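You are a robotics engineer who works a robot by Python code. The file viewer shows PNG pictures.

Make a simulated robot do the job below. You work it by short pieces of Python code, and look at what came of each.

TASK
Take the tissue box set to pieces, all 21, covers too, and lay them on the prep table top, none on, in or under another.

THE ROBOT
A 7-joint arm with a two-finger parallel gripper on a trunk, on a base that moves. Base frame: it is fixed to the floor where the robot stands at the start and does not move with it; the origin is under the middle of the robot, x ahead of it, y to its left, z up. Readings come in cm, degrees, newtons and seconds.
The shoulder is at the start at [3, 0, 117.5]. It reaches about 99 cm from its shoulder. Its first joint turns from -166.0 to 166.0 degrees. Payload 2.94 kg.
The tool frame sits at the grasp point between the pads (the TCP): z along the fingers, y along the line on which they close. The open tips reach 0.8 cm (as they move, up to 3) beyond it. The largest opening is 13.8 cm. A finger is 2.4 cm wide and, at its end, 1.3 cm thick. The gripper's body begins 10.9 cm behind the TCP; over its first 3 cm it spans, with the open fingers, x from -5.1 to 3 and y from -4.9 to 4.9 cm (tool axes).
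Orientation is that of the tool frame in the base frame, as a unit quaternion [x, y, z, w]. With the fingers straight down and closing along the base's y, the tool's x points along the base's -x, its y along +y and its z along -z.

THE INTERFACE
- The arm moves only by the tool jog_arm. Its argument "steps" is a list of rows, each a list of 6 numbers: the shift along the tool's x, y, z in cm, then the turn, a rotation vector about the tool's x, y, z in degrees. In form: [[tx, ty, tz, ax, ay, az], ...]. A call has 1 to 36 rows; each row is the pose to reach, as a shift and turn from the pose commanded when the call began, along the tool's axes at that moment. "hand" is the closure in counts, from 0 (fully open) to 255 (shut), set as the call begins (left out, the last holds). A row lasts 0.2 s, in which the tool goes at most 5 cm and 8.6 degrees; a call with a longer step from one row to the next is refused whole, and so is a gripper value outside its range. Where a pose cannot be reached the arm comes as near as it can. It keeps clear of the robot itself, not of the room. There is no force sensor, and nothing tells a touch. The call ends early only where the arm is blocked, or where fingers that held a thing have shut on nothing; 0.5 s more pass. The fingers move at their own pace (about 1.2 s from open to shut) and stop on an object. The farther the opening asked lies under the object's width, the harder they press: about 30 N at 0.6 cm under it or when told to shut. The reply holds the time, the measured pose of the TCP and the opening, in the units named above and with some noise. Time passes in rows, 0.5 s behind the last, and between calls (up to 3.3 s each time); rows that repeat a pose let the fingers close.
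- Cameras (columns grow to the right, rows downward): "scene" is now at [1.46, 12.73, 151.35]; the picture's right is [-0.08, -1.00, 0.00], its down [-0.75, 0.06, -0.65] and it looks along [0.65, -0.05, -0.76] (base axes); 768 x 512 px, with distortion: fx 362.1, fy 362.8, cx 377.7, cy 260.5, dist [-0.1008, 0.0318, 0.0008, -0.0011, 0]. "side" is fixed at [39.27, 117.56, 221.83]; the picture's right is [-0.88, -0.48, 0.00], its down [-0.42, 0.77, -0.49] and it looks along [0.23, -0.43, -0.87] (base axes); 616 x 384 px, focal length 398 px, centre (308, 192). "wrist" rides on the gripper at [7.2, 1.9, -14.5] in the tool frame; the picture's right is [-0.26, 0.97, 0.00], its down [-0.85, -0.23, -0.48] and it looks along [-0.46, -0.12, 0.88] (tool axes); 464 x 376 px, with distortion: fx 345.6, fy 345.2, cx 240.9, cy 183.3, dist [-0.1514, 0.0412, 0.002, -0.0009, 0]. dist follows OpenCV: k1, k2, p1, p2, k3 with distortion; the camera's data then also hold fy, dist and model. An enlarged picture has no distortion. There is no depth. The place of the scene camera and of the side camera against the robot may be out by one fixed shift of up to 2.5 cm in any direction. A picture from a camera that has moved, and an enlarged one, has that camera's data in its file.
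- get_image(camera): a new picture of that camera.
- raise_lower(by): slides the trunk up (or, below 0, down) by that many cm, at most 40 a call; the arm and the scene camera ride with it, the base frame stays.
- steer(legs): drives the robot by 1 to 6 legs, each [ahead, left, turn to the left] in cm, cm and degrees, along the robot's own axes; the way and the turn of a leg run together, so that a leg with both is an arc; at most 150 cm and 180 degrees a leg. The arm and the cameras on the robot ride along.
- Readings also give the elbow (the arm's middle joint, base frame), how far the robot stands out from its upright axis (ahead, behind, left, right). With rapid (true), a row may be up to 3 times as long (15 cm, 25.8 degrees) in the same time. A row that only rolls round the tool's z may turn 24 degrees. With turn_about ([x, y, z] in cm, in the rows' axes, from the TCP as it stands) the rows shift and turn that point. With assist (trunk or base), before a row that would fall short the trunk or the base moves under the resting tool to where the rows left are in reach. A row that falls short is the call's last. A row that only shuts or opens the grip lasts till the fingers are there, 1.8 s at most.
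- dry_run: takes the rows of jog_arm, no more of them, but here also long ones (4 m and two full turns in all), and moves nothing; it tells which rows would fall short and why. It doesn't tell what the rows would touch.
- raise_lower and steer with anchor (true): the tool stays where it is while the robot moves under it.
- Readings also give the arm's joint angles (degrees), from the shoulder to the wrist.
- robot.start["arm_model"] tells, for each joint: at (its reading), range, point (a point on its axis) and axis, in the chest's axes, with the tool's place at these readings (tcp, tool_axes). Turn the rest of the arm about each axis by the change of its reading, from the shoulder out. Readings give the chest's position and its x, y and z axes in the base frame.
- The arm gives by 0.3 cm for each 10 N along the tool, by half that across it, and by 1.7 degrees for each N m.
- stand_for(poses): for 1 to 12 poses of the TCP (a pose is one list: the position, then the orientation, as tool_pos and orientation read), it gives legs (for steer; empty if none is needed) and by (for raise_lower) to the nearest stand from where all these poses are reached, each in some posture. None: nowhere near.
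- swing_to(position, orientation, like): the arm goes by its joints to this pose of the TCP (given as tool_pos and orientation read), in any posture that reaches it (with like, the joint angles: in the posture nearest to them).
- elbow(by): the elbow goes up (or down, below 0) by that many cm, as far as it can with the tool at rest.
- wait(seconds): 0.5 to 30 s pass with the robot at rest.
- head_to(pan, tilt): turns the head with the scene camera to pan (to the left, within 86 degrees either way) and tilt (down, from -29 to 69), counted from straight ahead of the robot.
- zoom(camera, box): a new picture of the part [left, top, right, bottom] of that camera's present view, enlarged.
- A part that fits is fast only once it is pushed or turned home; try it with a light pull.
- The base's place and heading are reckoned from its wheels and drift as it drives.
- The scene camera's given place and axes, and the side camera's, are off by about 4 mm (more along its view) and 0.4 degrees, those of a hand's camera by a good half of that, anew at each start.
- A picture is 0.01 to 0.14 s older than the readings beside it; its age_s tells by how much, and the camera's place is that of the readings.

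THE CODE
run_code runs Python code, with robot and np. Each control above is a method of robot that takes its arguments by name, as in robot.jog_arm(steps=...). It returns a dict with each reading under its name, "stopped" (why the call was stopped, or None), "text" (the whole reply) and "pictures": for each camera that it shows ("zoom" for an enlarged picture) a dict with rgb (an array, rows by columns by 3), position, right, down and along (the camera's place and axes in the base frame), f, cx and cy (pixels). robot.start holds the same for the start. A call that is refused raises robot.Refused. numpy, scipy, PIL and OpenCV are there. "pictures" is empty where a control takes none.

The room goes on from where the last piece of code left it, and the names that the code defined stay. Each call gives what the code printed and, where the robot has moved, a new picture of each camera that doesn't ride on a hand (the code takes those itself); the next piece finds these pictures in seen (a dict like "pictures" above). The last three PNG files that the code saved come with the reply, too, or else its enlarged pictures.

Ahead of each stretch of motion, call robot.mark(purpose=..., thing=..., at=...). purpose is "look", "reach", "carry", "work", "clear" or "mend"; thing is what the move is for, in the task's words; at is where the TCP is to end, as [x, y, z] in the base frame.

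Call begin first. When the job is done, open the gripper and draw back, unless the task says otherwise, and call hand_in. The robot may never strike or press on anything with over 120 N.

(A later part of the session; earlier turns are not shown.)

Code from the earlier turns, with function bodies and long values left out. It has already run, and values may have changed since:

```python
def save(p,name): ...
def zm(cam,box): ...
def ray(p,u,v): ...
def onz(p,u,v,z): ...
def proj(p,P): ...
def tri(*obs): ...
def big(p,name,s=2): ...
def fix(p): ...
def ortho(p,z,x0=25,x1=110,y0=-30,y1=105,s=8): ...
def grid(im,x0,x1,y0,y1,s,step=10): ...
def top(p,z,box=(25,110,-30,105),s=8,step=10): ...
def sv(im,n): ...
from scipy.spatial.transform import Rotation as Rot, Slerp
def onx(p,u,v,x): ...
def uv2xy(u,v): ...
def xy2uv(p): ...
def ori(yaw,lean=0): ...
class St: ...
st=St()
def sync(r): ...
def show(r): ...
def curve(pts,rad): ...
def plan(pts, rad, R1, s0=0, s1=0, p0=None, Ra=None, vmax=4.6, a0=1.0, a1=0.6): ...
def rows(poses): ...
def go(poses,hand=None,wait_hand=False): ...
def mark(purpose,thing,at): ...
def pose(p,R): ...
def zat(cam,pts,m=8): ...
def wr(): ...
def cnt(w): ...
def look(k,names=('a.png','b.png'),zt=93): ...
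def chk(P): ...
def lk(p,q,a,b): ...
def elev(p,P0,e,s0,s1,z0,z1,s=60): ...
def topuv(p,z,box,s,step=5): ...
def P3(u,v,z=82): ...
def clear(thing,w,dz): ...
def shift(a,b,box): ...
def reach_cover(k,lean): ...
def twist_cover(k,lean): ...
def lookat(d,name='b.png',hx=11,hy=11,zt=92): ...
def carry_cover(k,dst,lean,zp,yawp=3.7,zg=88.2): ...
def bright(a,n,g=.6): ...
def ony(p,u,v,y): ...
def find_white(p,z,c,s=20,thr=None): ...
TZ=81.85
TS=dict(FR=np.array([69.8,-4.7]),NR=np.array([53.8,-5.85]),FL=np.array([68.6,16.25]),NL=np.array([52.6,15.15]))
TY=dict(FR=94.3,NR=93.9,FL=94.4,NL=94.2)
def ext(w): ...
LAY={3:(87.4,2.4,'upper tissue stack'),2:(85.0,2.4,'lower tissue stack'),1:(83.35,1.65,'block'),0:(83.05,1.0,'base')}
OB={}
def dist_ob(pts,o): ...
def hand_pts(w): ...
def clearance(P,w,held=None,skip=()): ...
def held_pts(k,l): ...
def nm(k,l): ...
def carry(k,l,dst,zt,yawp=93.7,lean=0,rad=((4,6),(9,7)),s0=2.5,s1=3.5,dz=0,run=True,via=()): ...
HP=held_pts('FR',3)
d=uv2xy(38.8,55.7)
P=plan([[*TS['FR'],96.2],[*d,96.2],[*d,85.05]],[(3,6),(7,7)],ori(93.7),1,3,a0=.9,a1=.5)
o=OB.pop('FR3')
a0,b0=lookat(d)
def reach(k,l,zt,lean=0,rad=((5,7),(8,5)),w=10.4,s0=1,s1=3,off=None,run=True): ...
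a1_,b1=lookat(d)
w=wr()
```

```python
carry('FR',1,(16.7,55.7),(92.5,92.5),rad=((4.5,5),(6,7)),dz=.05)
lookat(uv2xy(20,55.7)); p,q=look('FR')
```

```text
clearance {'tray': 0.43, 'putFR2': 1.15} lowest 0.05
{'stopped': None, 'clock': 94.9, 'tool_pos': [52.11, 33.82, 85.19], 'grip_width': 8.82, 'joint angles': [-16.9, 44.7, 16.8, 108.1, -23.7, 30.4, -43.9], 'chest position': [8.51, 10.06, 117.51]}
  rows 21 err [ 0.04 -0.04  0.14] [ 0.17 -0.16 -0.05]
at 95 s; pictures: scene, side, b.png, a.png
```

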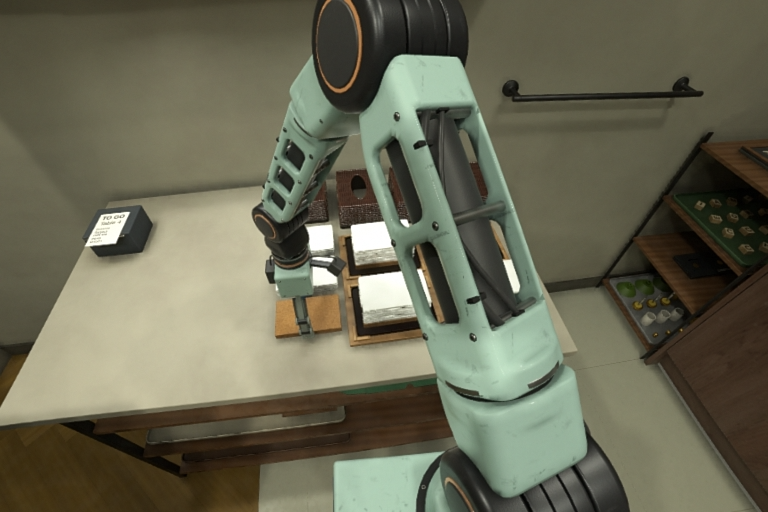

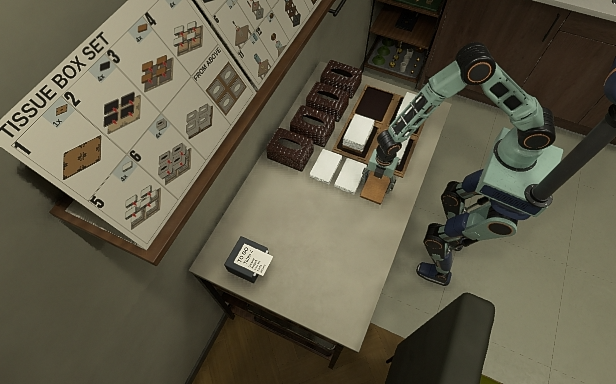

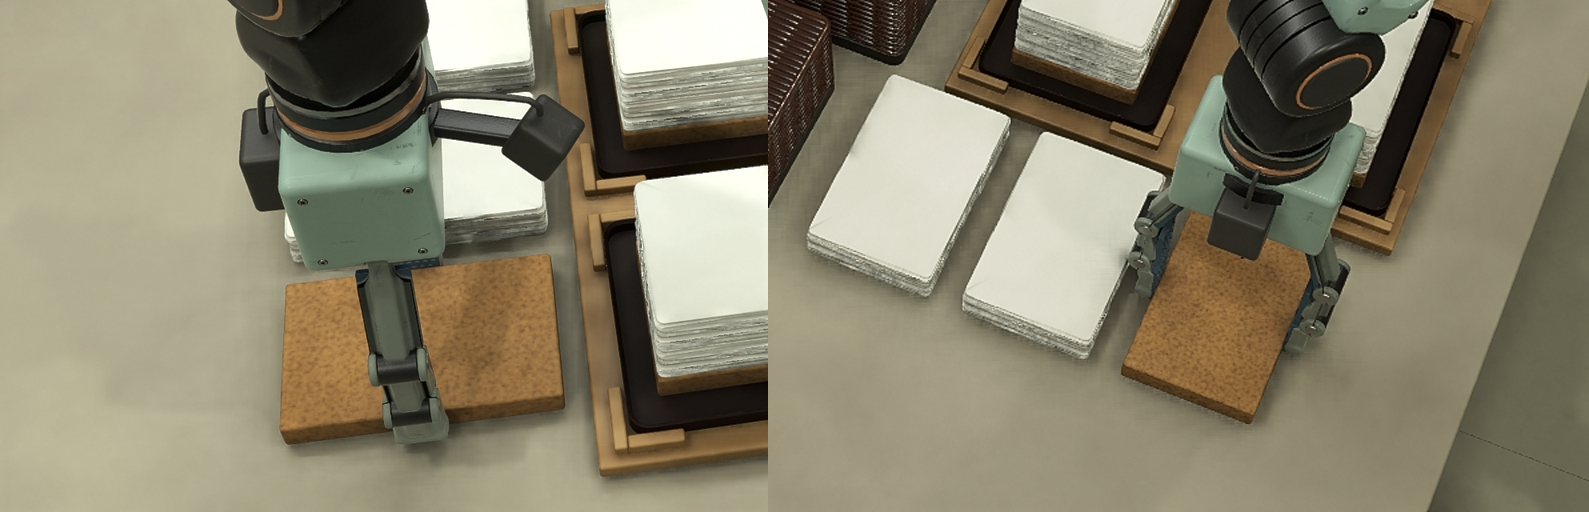

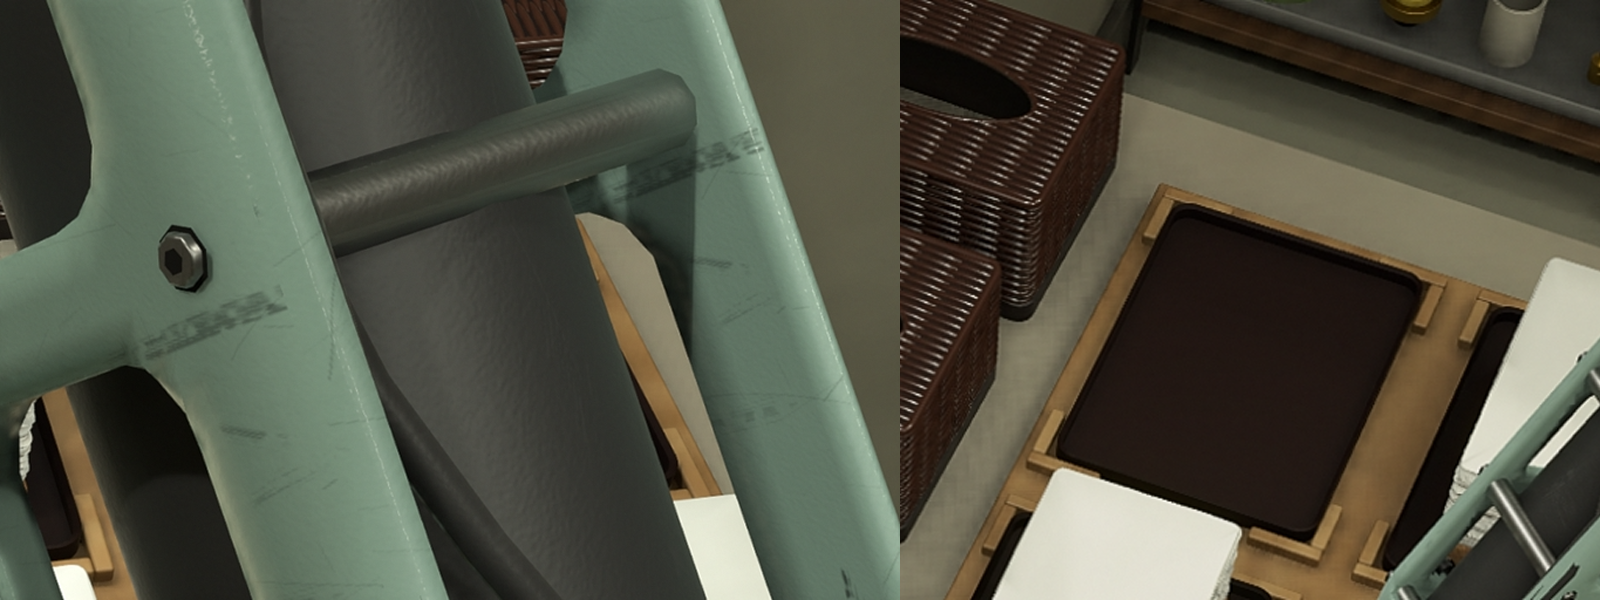

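```python
d=uv2xy(16.7,55.7); a0,b0=lookat(d)
clear(nm('FR',1),9.35,4.5)
a1_,b1=lookat(d); print(shift(b0,b1,(230,250,340,310)),shift(a0,a1_,(270,350,370,420)))
def gam(im,g=.55): return np.clip(255*(im/255.)**g,0,255).astype('u1')
def local(p,z,c,yaw,hx=9,hy=11,s=36):
    q=dict(p); Rz=Rot.from_euler('z',-(yaw-90),degrees=True)
    q['position']=Rz.apply(np.array(p['position'])-[*c,0])
    for k in('right','down','along'): q[k]=Rz.apply(np.array(p[k]))
    box=(-hx,hx,-hy,hy); return grid(gam(ortho(q,z,*box,s)),*box,s,1)
sv(np.hstack([local(w,84.05,TS['FR'],94),local(q,84.05,TS['FR'],94)]),'a.png')
```

```text
{'stopped': None, 'clock': 96.6, 'tool_pos': [51.94, 33.67, 89.64], 'grip_width': 9.4, 'joint angles': [-14.6, 39.0, 19.7, 109.2, -21.6, 35.2, -45.8], 'chest position': [8.51, 10.07, 117.5]}
  rows 5 err [-0.13 -0.19  0.09] [ 0.17 -0.16 -0.05]
(array([0, 0]), 0.9611122012138367) (array([0, 2]), 0.987921416759491)
at 97 s; pictures: scene, side, b.png, a.png
```

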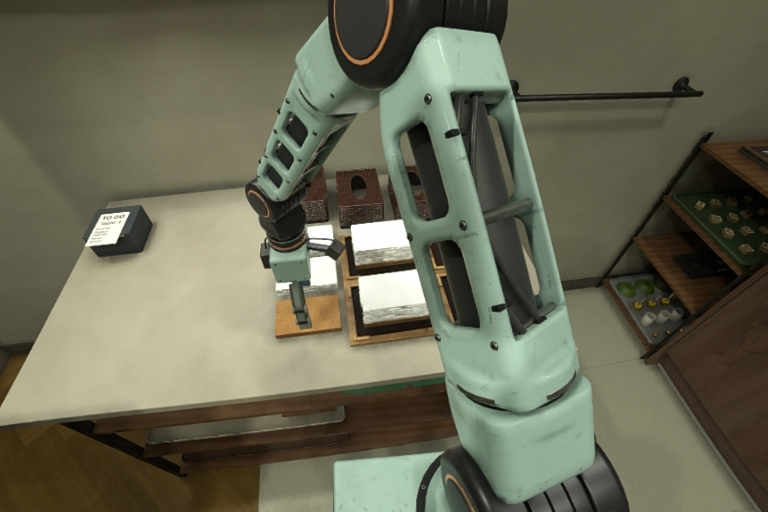

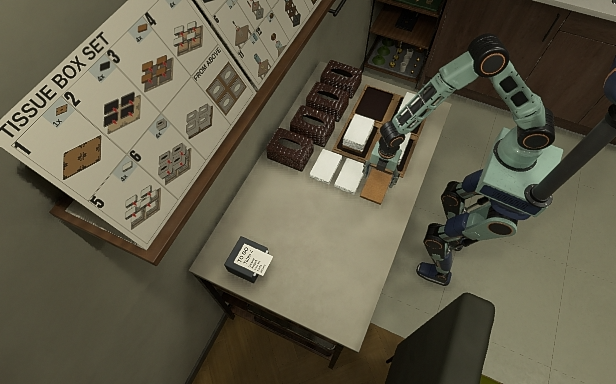

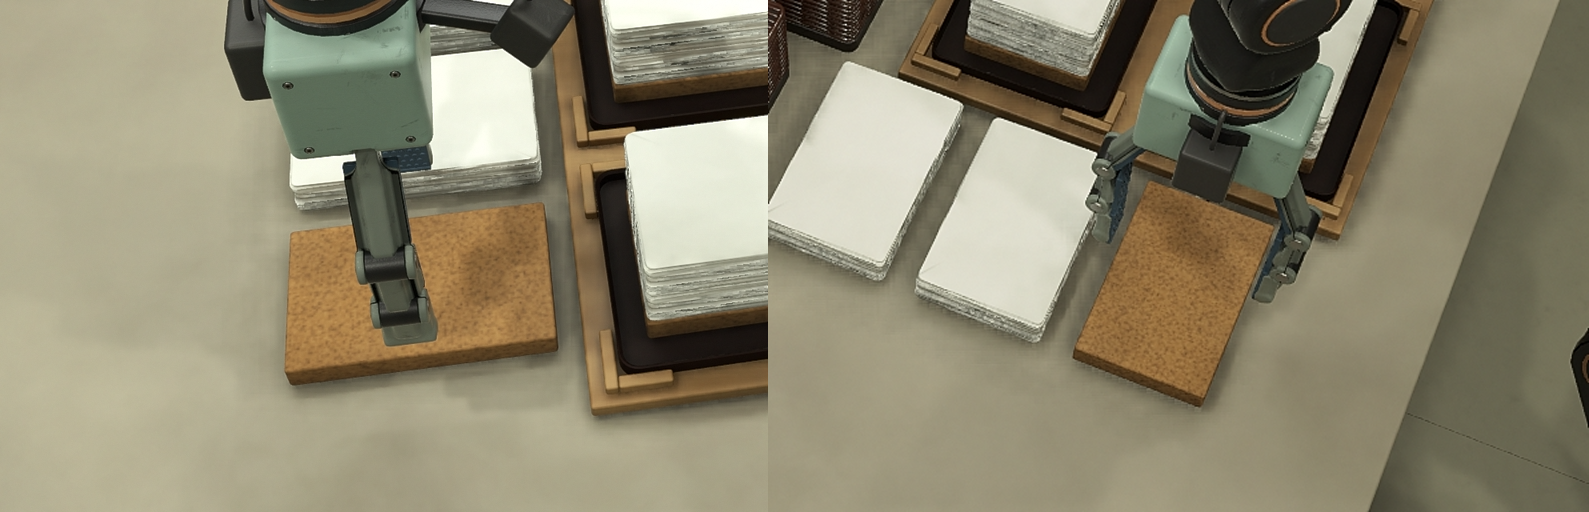

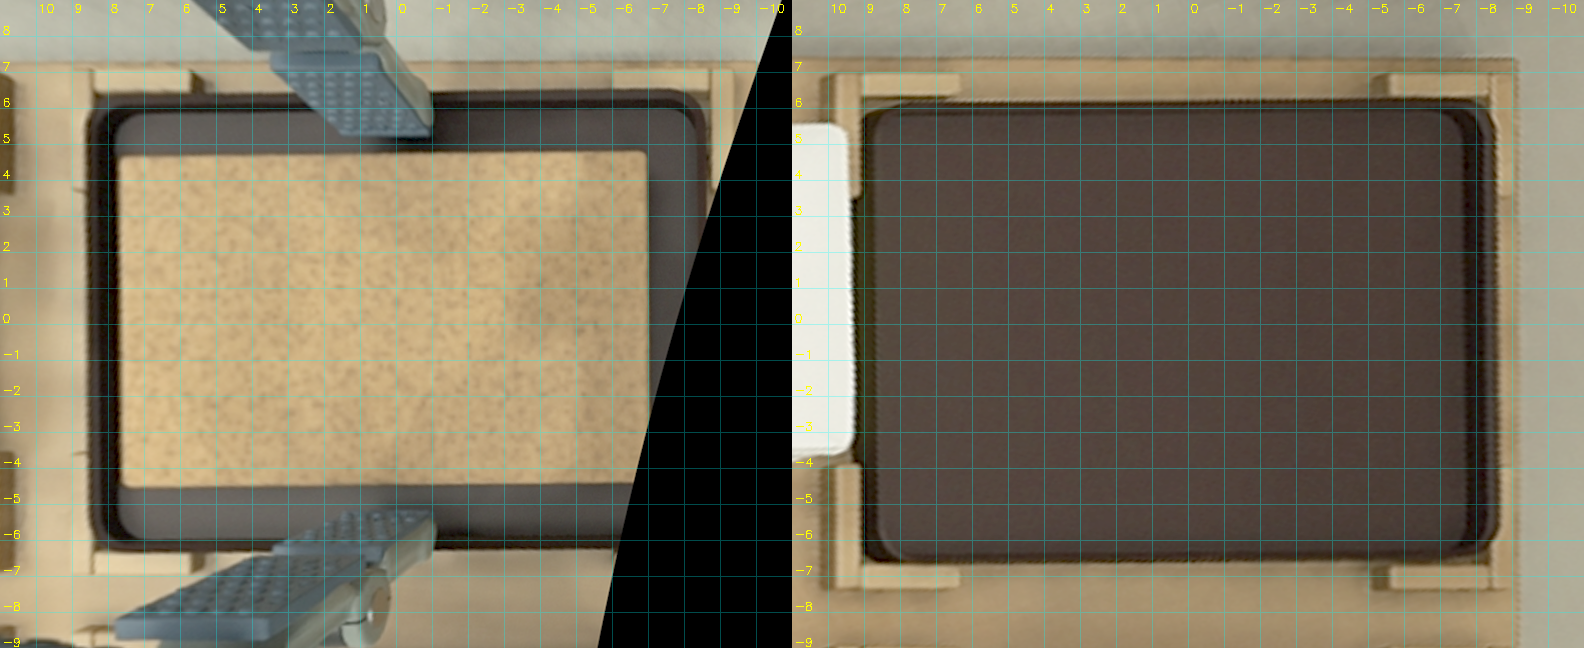

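```python
TS['FR']=np.array([69.85,-4.75]); TY['FR']=94.2; OB['FR0']=(TS['FR'],4.2,6.35,8.6,84.05)
reach('FR',0,(95,95),rad=((5,5),(8,5)),w=13.8,off=1.5)
p,q=look('FR'); w=wr(); big(w,'b.png'); sv(local(w,84.05,TS['FR'],94.2),'c.png')
carry('FR',0,(7.9,87.7),(92.5,91),rad=((4.5,5),(12,6)),run=False)
```

```text
clearance {'cover0': 1.59, 'tray': 0.7, 'NR0': 1.48} lowest 1.9
{'stopped': None, 'clock': 100.6, 'tool_pos': [69.98, -4.5, 84.4], 'grip_width': 13.78, 'joint angles': [24.8, 60.0, 17.7, 75.1, -21.0, 48.1, -95.5], 'chest position': [8.52, 10.07, 117.5]}
  rows 18 err [ 0.13  0.25 -0.15] [-0.25  0.07 -0.07]
  clearance {'tray': 0.13, 'NL3': 1.94} lowest 0.0
at 101 s; pictures: scene, side, a.png, b.png, c.png
```

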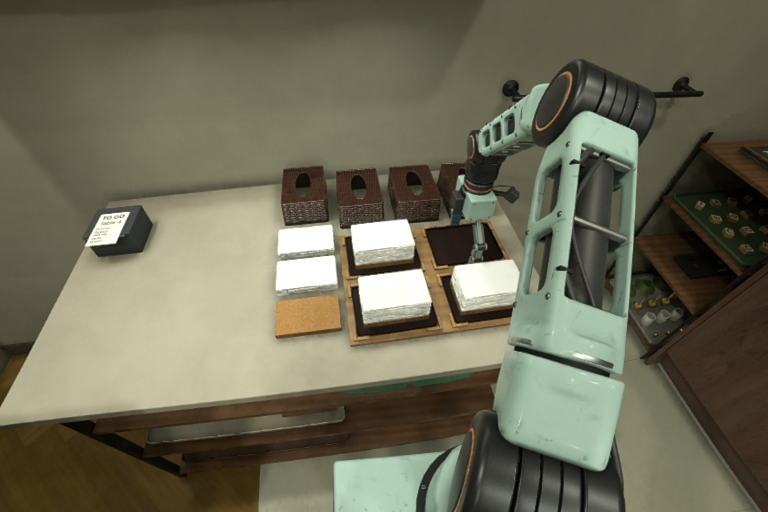

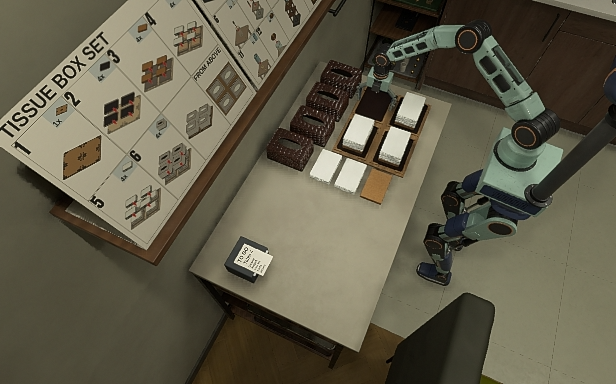

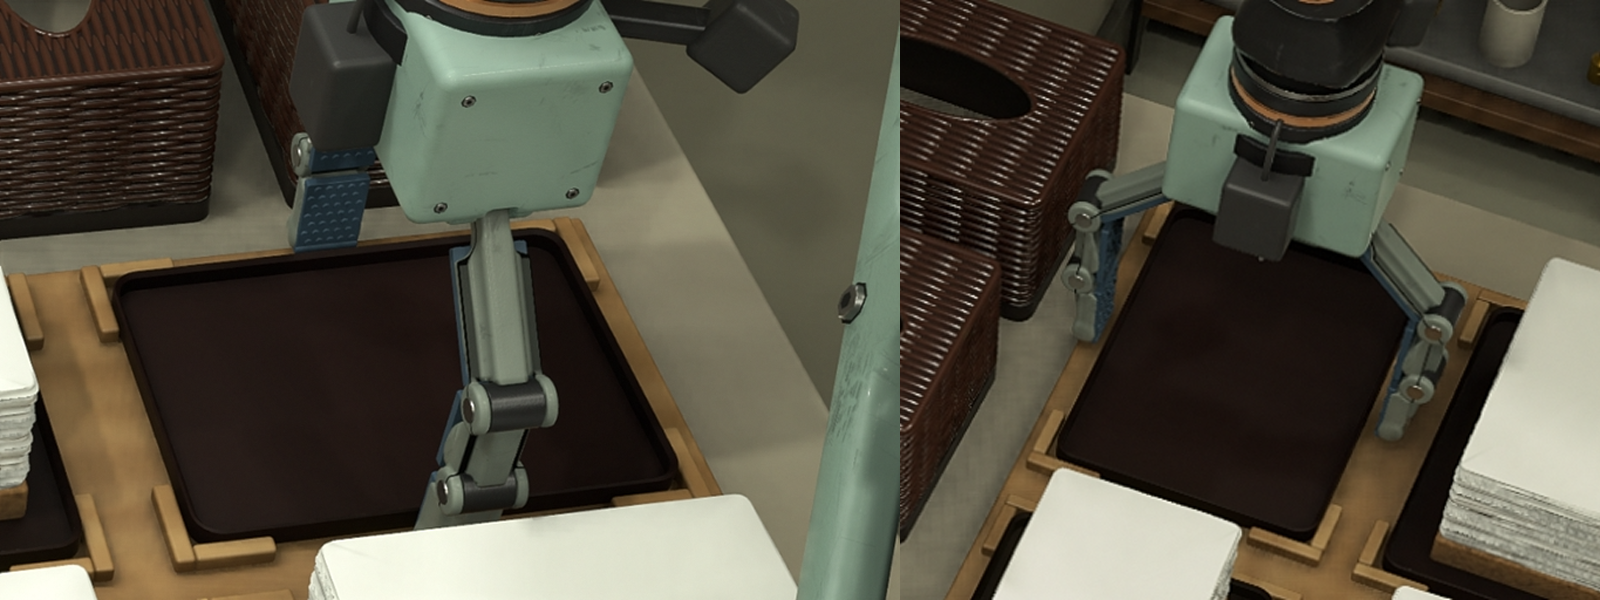

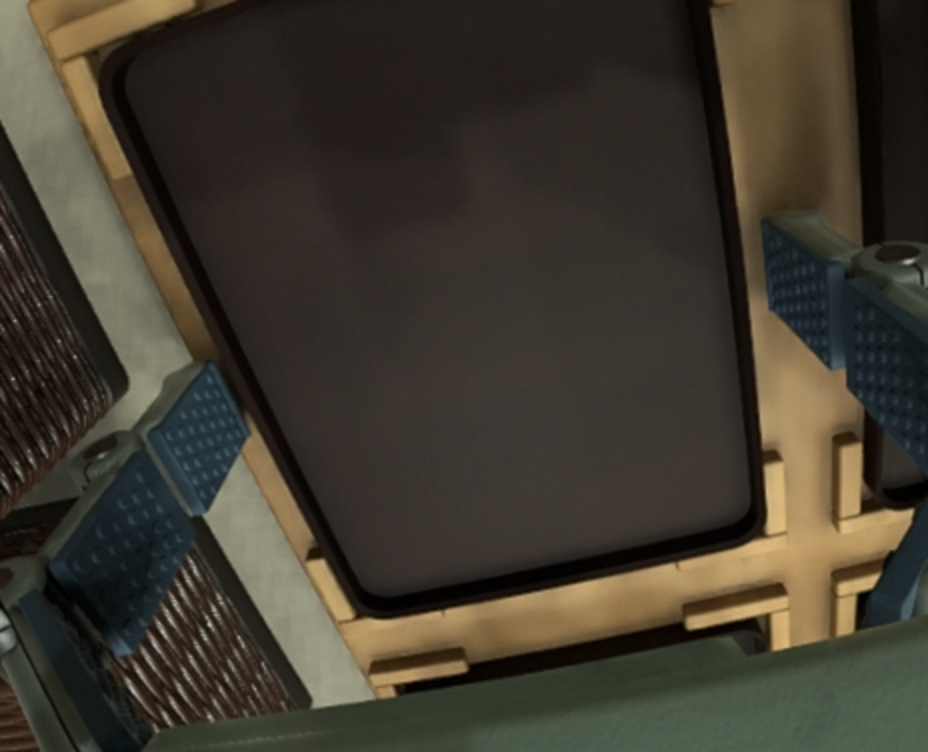

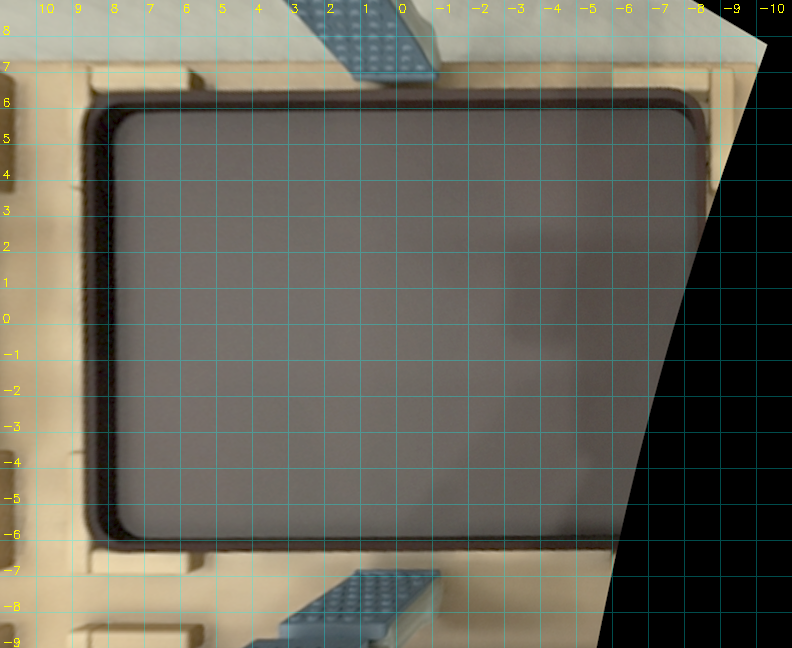

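```python
carry('FR',0,(7.9,87.7),(92.8,91),rad=((4.5,5),(12,6)),dz=-.05)
lookat(uv2xy(8,87.7)); big(wr(),'a.png')
```

```text
clearance {'tray': 0.13} lowest -0.05
{'stopped': None, 'clock': 107.0, 'tool_pos': [41.21, 65.38, 83.41], 'grip_width': 12.74, 'joint angles': [-51.5, 64.8, 18.8, 67.0, -21.8, 51.4, -20.0], 'chest position': [8.52, 10.08, 117.5]}
  rows 28 err [-0.01  0.15  0.11] [ 0.25 -0.07  0.11]
at 107 s; pictures: scene, side, b.png, a.png
```

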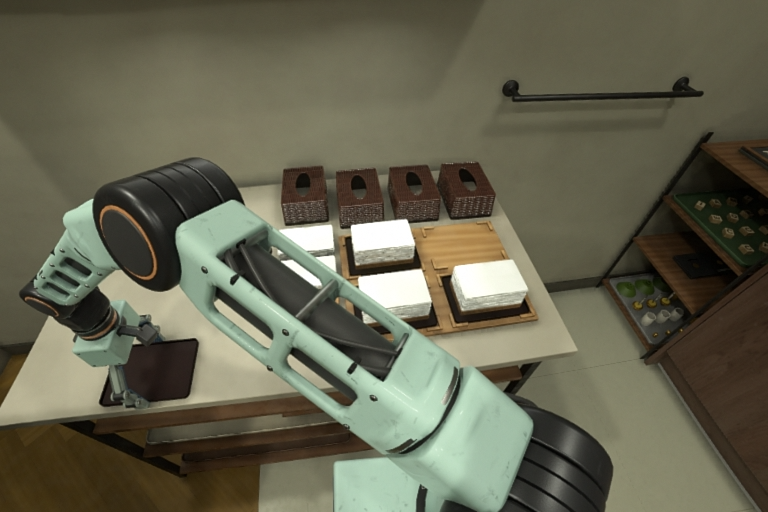

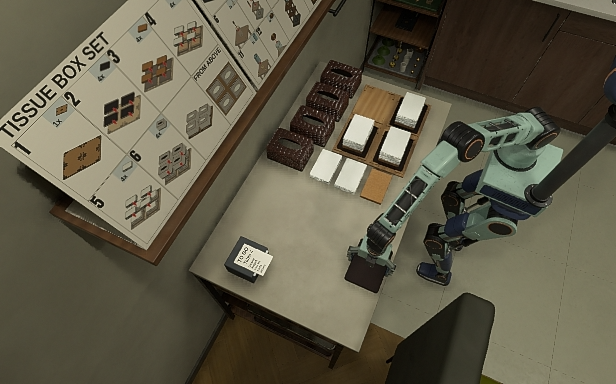

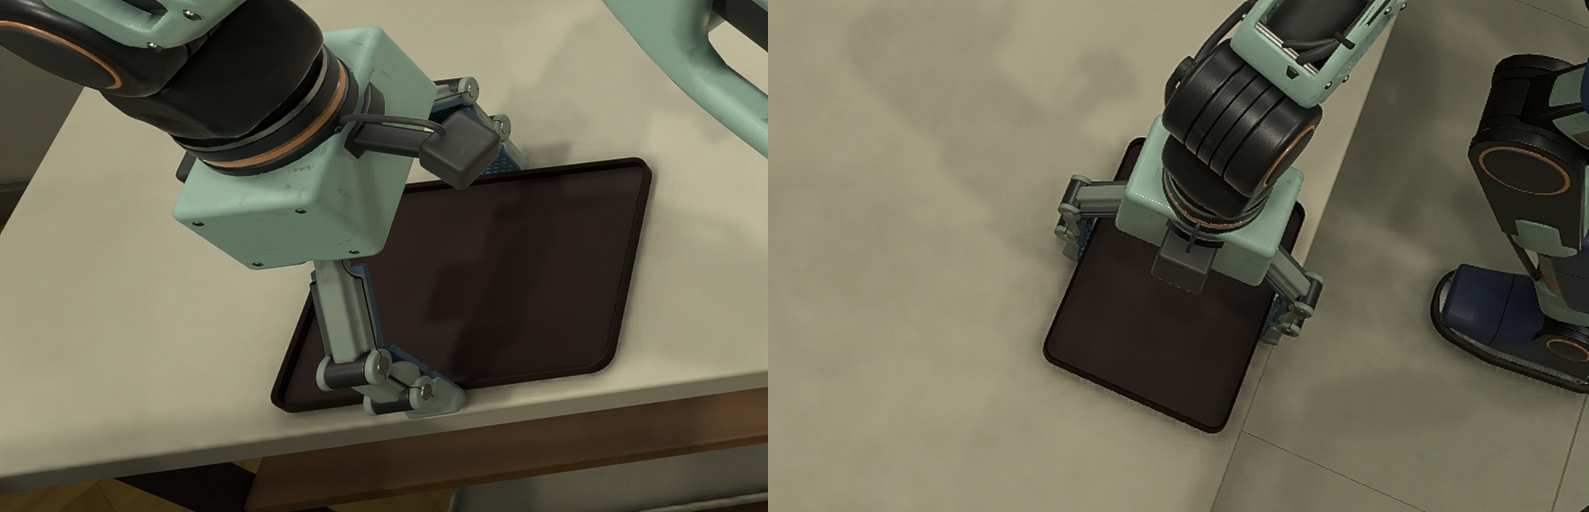

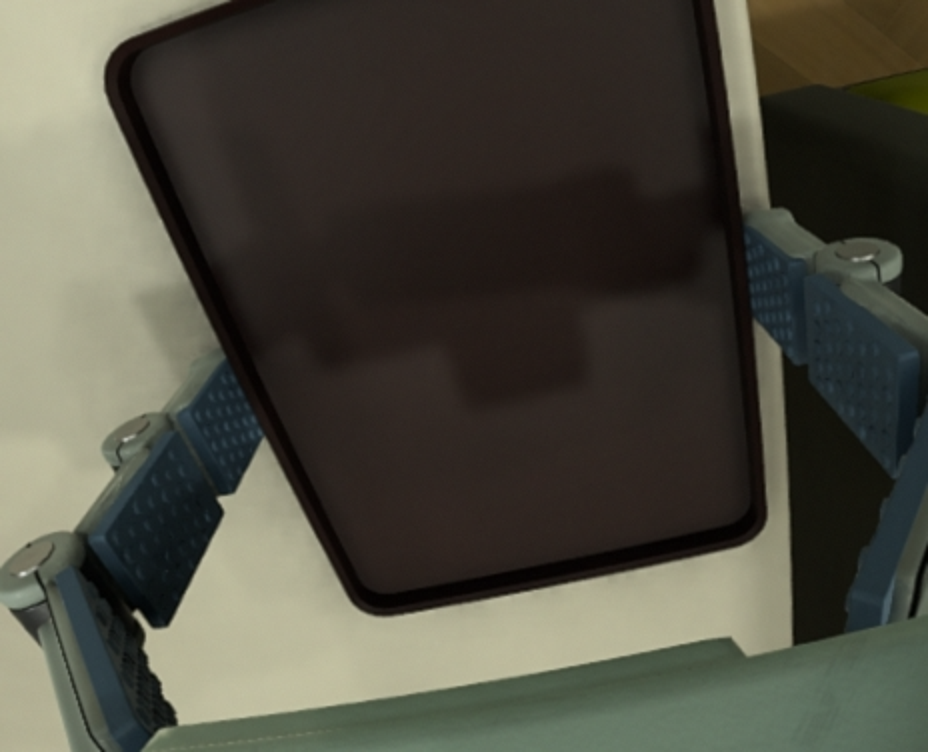

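```python
clear(nm('FR',0),13.4,4)
reach('NR',3,(94,96.5),rad=((6,12),(9,4)))
w=wr(); sv(local(w,89.8,TS['NR'],TY['NR']),'a.png')
carry('NR',3,(27.8,70.8),(93,92),rad=((4,6),(12,6)))
lookat(uv2xy(27.8,68));
```

```text
{'stopped': None, 'clock': 108.7, 'tool_pos': [41.31, 65.39, 87.43], 'grip_width': 13.41, 'joint angles': [-50.9, 60.8, 19.6, 68.1, -21.0, 54.3, -20.5], 'chest position': [8.52, 10.07, 117.5]}
  rows 5 err [0.09 0.16 0.13] [ 0.25 -0.07  0.11]
  clearance {'NR2': 1.34} lowest 3.47
{'stopped': None, 'clock': 113.7, 'tool_pos': [53.83, -5.9, 90.47], 'grip_width': 10.42, 'joint angles': [33.9, 35.7, 16.0, 112.4, -16.5, 34.3, -100.9], 'chest position': [8.52, 10.07, 117.5]}
  rows 23 err [ 0.03 -0.05 -0.13] [0.08 0.08 0.07]
  clearance {'putFR2': 1.3} lowest 0.0
{'stopped': None, 'clock': 119.1, 'tool_pos': [62.17, 49.64, 85.12], 'grip_width': 8.8, 'joint angles': [-28.8, 65.6, 18.1, 61.6, -20.0, 55.6, -45.8], 'chest position': [8.53, 10.08, 117.5]}
  rows 23 err [-0.   -0.01  0.07] [0.08 0.08 0.27]
at 119 s; pictures: scene, side, a.png, b.png
```

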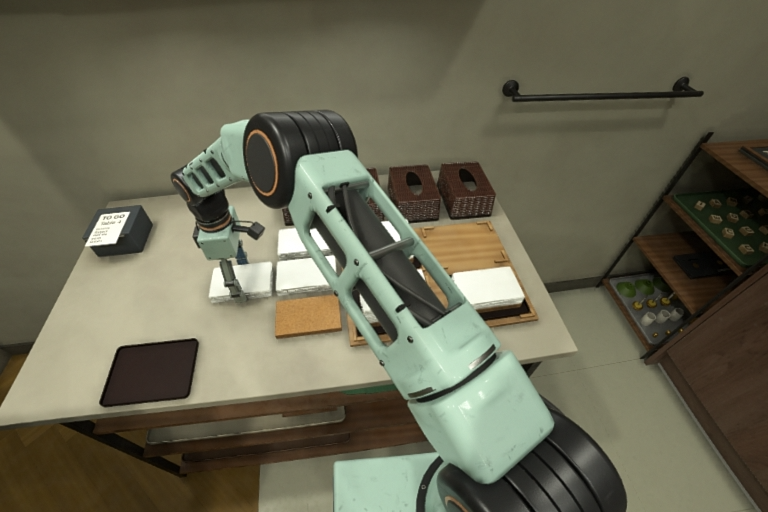

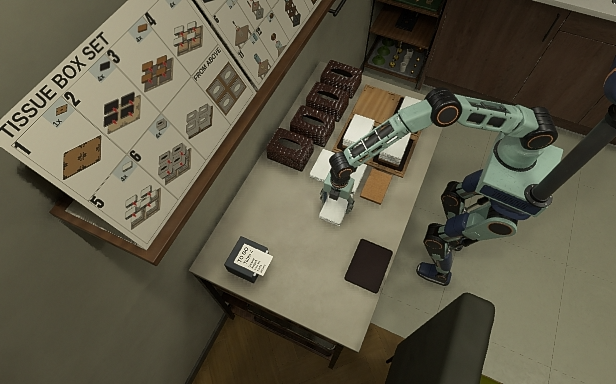

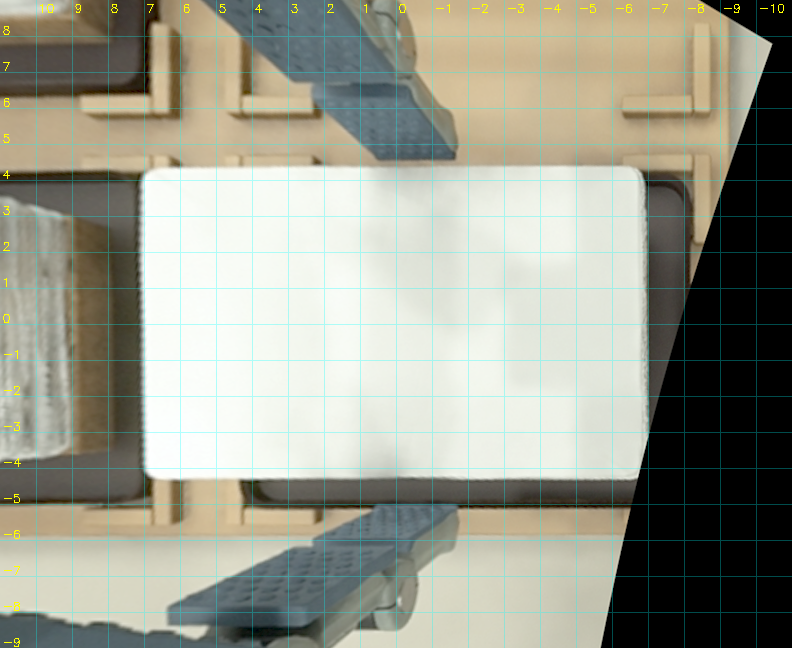

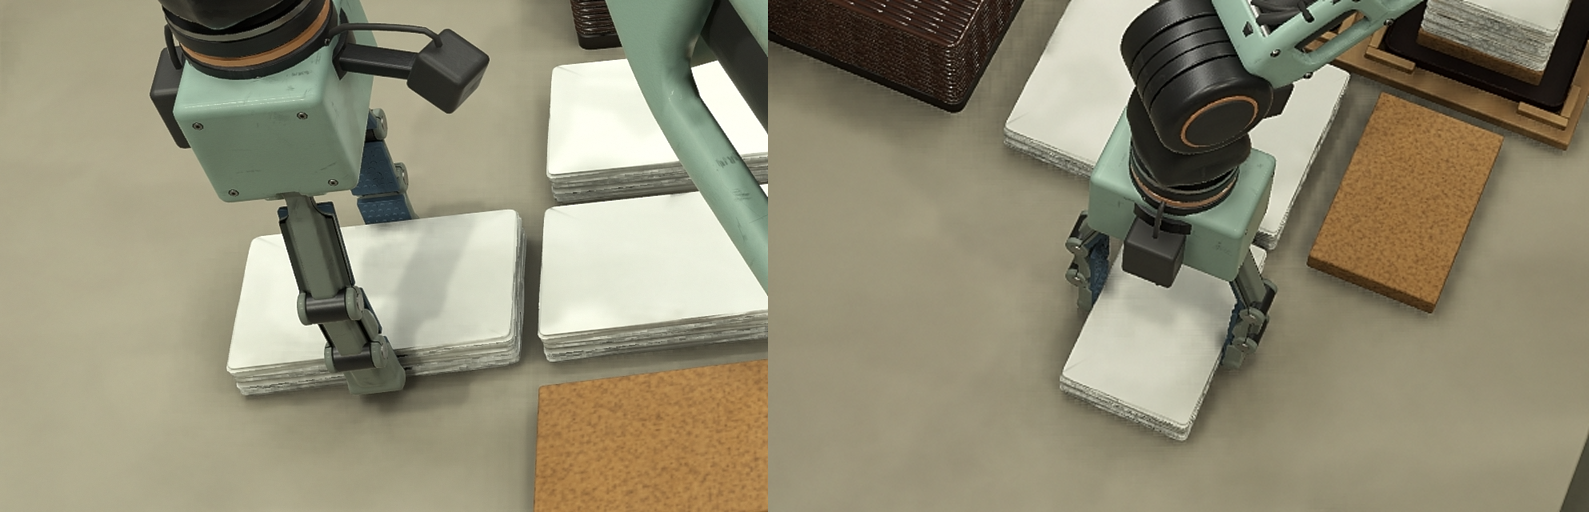

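```python
clear(nm('NR',3),9.5,4.5)
TY['NR']=94.1
reach('NR',2,(95,95.5),rad=((5,9),(8,4)))
carry('NR',2,(16.7,70.9),(92.6,92),rad=((5,5),(12,6)),dz=-.05)
lookat(uv2xy(18,70),hy=14);
```

```text
{'stopped': None, 'clock': 120.8, 'tool_pos': [62.09, 49.65, 89.68], 'grip_width': 9.47, 'joint angles': [-28.4, 60.9, 18.9, 62.9, -19.1, 58.9, -46.0], 'chest position': [8.52, 10.07, 117.5]}
  rows 5 err [-0.08  0.    0.13] [0.16 0.01 0.27]
  clearance {'NR1': 1.34, 'NR0': 1.98} lowest 4.18
{'stopped': None, 'clock': 125.3, 'tool_pos': [53.8, -5.79, 88.4], 'grip_width': 10.4, 'joint angles': [33.5, 38.5, 15.7, 112.3, -18.5, 31.7, -99.1], 'chest position': [8.51, 10.07, 117.5]}
  rows 20 err [0.   0.06 0.2 ] [ 0.16  0.01 -0.13]
  clearance {'putFR1': 1.38, 'putFR0': 1.28, 'putNR3': 1.15} lowest -0.05
{'stopped': None, 'clock': 130.6, 'tool_pos': [51.13, 48.97, 85.3], 'grip_width': 8.79, 'joint angles': [-31.7, 53.6, 18.8, 88.1, -22.6, 42.1, -33.6], 'chest position': [8.48, 10.04, 117.52]}
  rows 23 err [ 0.04 -0.06  0.3 ] [0.16 0.01 0.27]
at 131 s; pictures: scene, side, b.png
```

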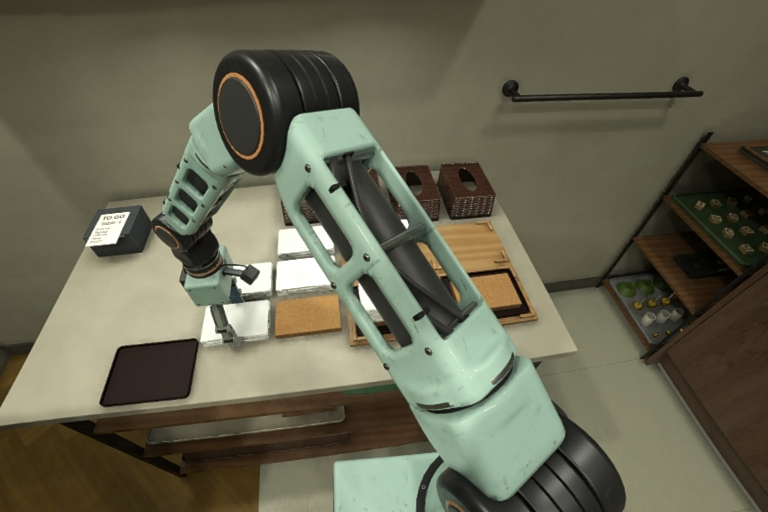

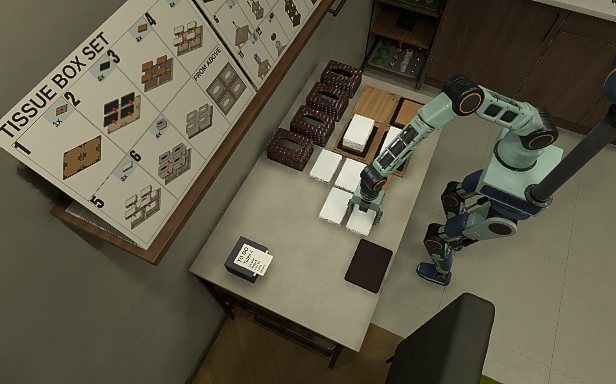

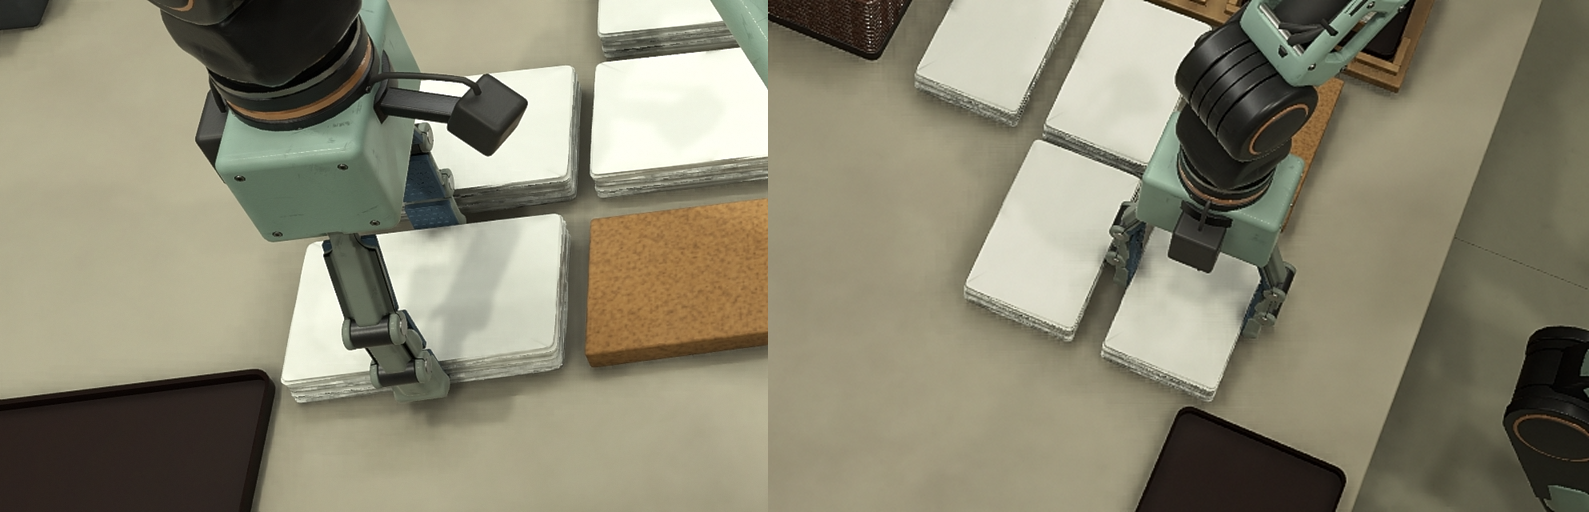

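```python
def ez(): return st.r['tool_pos'][2]-st.p[2]
clear(nm('NR',2),9.35,4.5)
reach('NR',1,(95,95.5),rad=((5,9),(8,5)),w=10.2,off=3.1)
w=wr(); sv(local(w,84.05,TS['NR'],TY['NR']),'a.png')
carry('NR',1,(5.75,55.7),(92.6,92),rad=((4.5,5),(6,7)),dz=ez())
lookat(uv2xy(8,56),hy=14);
```

```text
{'stopped': None, 'clock': 132.2, 'tool_pos': [51.08, 48.92, 89.38], 'grip_width': 9.41, 'joint angles': [-30.5, 48.8, 20.3, 89.2, -21.2, 45.7, -34.5], 'chest position': [8.52, 10.07, 117.5]}
  rows 5 err [-0.01 -0.11 -0.12] [0.16 0.01 0.27]
  clearance {'tray': 1.18, 'NR0': 0.18} lowest 2.38
{'stopped': None, 'clock': 136.6, 'tool_pos': [53.96, -5.86, 86.5], 'grip_width': 10.22, 'joint angles': [33.4, 41.1, 15.5, 111.9, -20.4, 29.8, -97.5], 'chest position': [8.52, 10.08, 117.5]}
  rows 20 err [ 0.16 -0.01  0.05] [ 0.08  0.08 -0.13]
  clearance {'tray': 0.43, 'putFR1': 1.0} lowest 0.05
{'stopped': None, 'clock': 141.6, 'tool_pos': [41.07, 33.26, 85.05], 'grip_width': 8.79, 'joint angles': [-24.4, 37.0, 15.3, 127.0, -28.5, 19.2, -29.7], 'chest position': [8.51, 10.07, 117.51]}
  rows 21 err [-0.07  0.11  0.05] [ 0.16  0.01 -0.05]
at 142 s; pictures: scene, side, a.png, b.png
```

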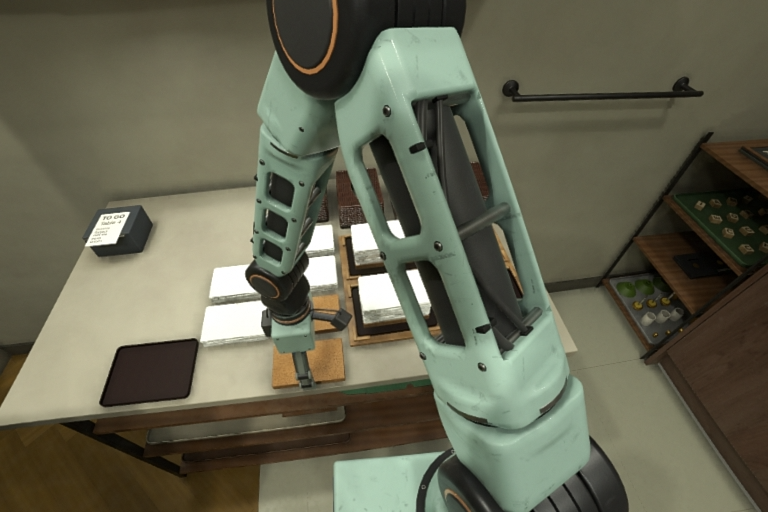

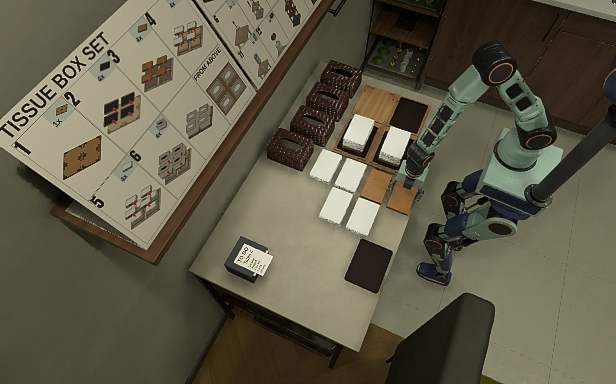

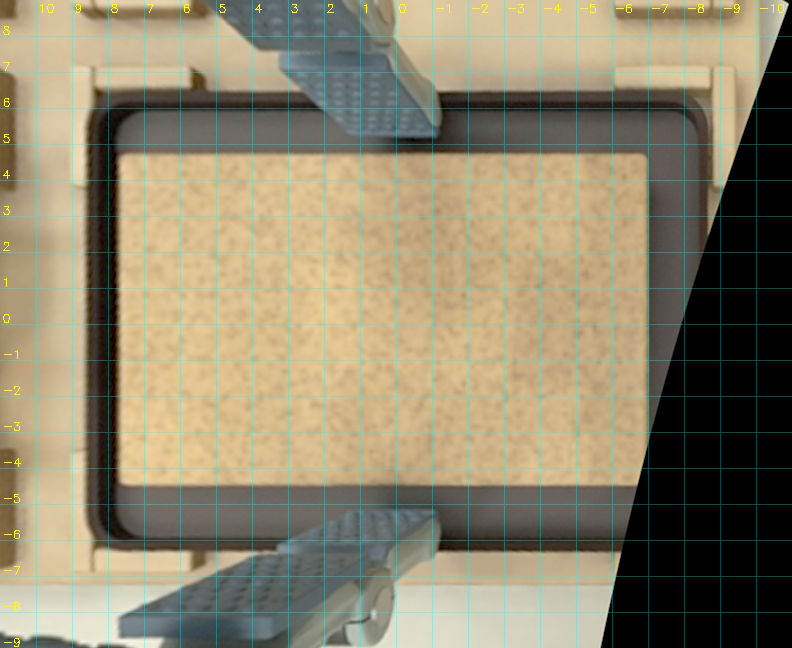

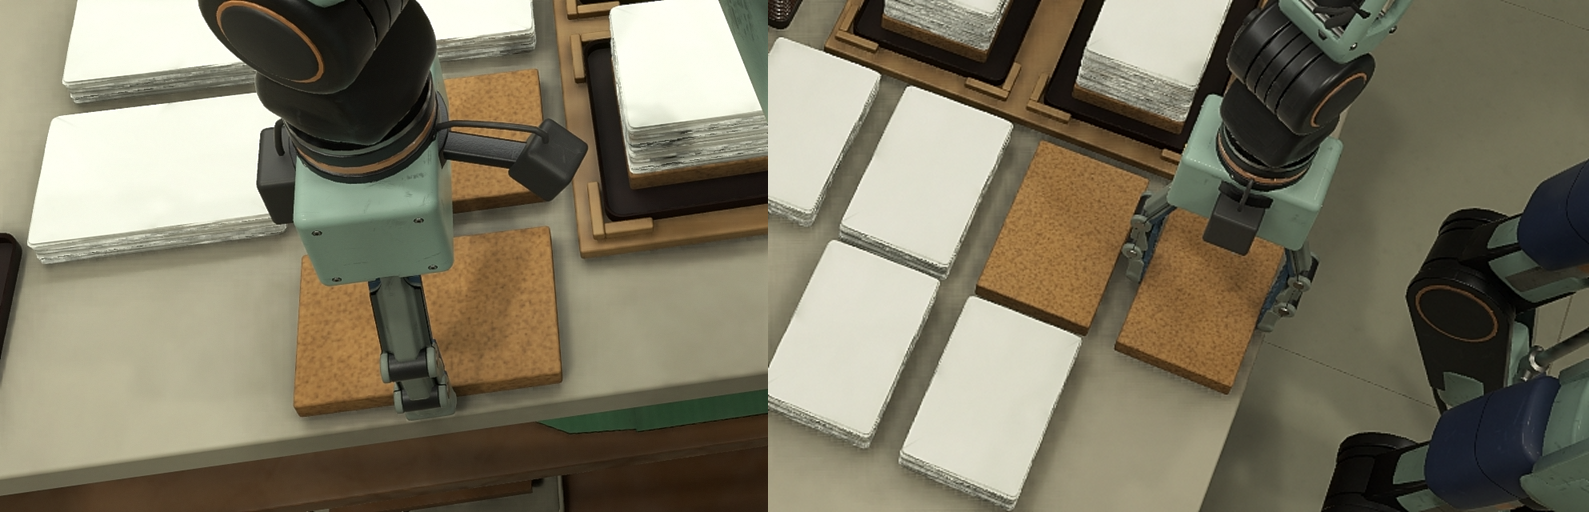

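```python
clear(nm('NR',1),9.35,4.5)
TS['NR']=np.array([53.82,-5.85]); OB['NR0']=(TS['NR'],4.1,6.35,8.6,84.05)
reach('NR',0,(95,95),rad=((5,5),(8,5)),w=13.8,off=1.5)
w=wr(); sv(local(w,84.05,TS['NR'],TY['NR']),'a.png')
for u,v,R in [(22.9,106.2,ori(93.7)),(7.9,106.2,ori(93.7)),(52,91,ori(3.7,42))]:
    print(robot.stand_for(poses=[pose(P3(u,v,84),R)])['text'])
z=fix(zm('side',[340,200,560,384])); big(z,'b.png')
sv(top(z,0,(-40,50,0,100),8,10),'c.png')
```

```text
{'stopped': None, 'clock': 143.3, 'tool_pos': [40.98, 33.16, 89.47], 'grip_width': 9.4, 'joint angles': [-19.4, 30.5, 20.9, 127.7, -24.6, 25.5, -33.5], 'chest position': [8.52, 10.08, 117.5]}
  rows 5 err [-0.16  0.01 -0.03] [ 0.16  0.01 -0.05]
  clearance {'tray': 0.7} lowest 1.9
{'stopped': None, 'clock': 147.1, 'tool_pos': [53.73, -5.91, 84.69], 'grip_width': 13.77, 'joint angles': [33.1, 43.5, 15.2, 111.7, -23.3, 27.6, -95.4], 'chest position': [8.52, 10.08, 117.5]}
  rows 17 err [-0.09 -0.06  0.14] [-0.25  0.07  0.03]
legs: [[0.0, 30.0, 0.0]]
by: 0.0
legs: [[0.0, 30.0, 0.0]]
by: 0.0
legs: [[0.0, 30.0, 0.0]]
by: -10.0
at 147 s; pictures: scene, side, a.png, b.png, c.png
```

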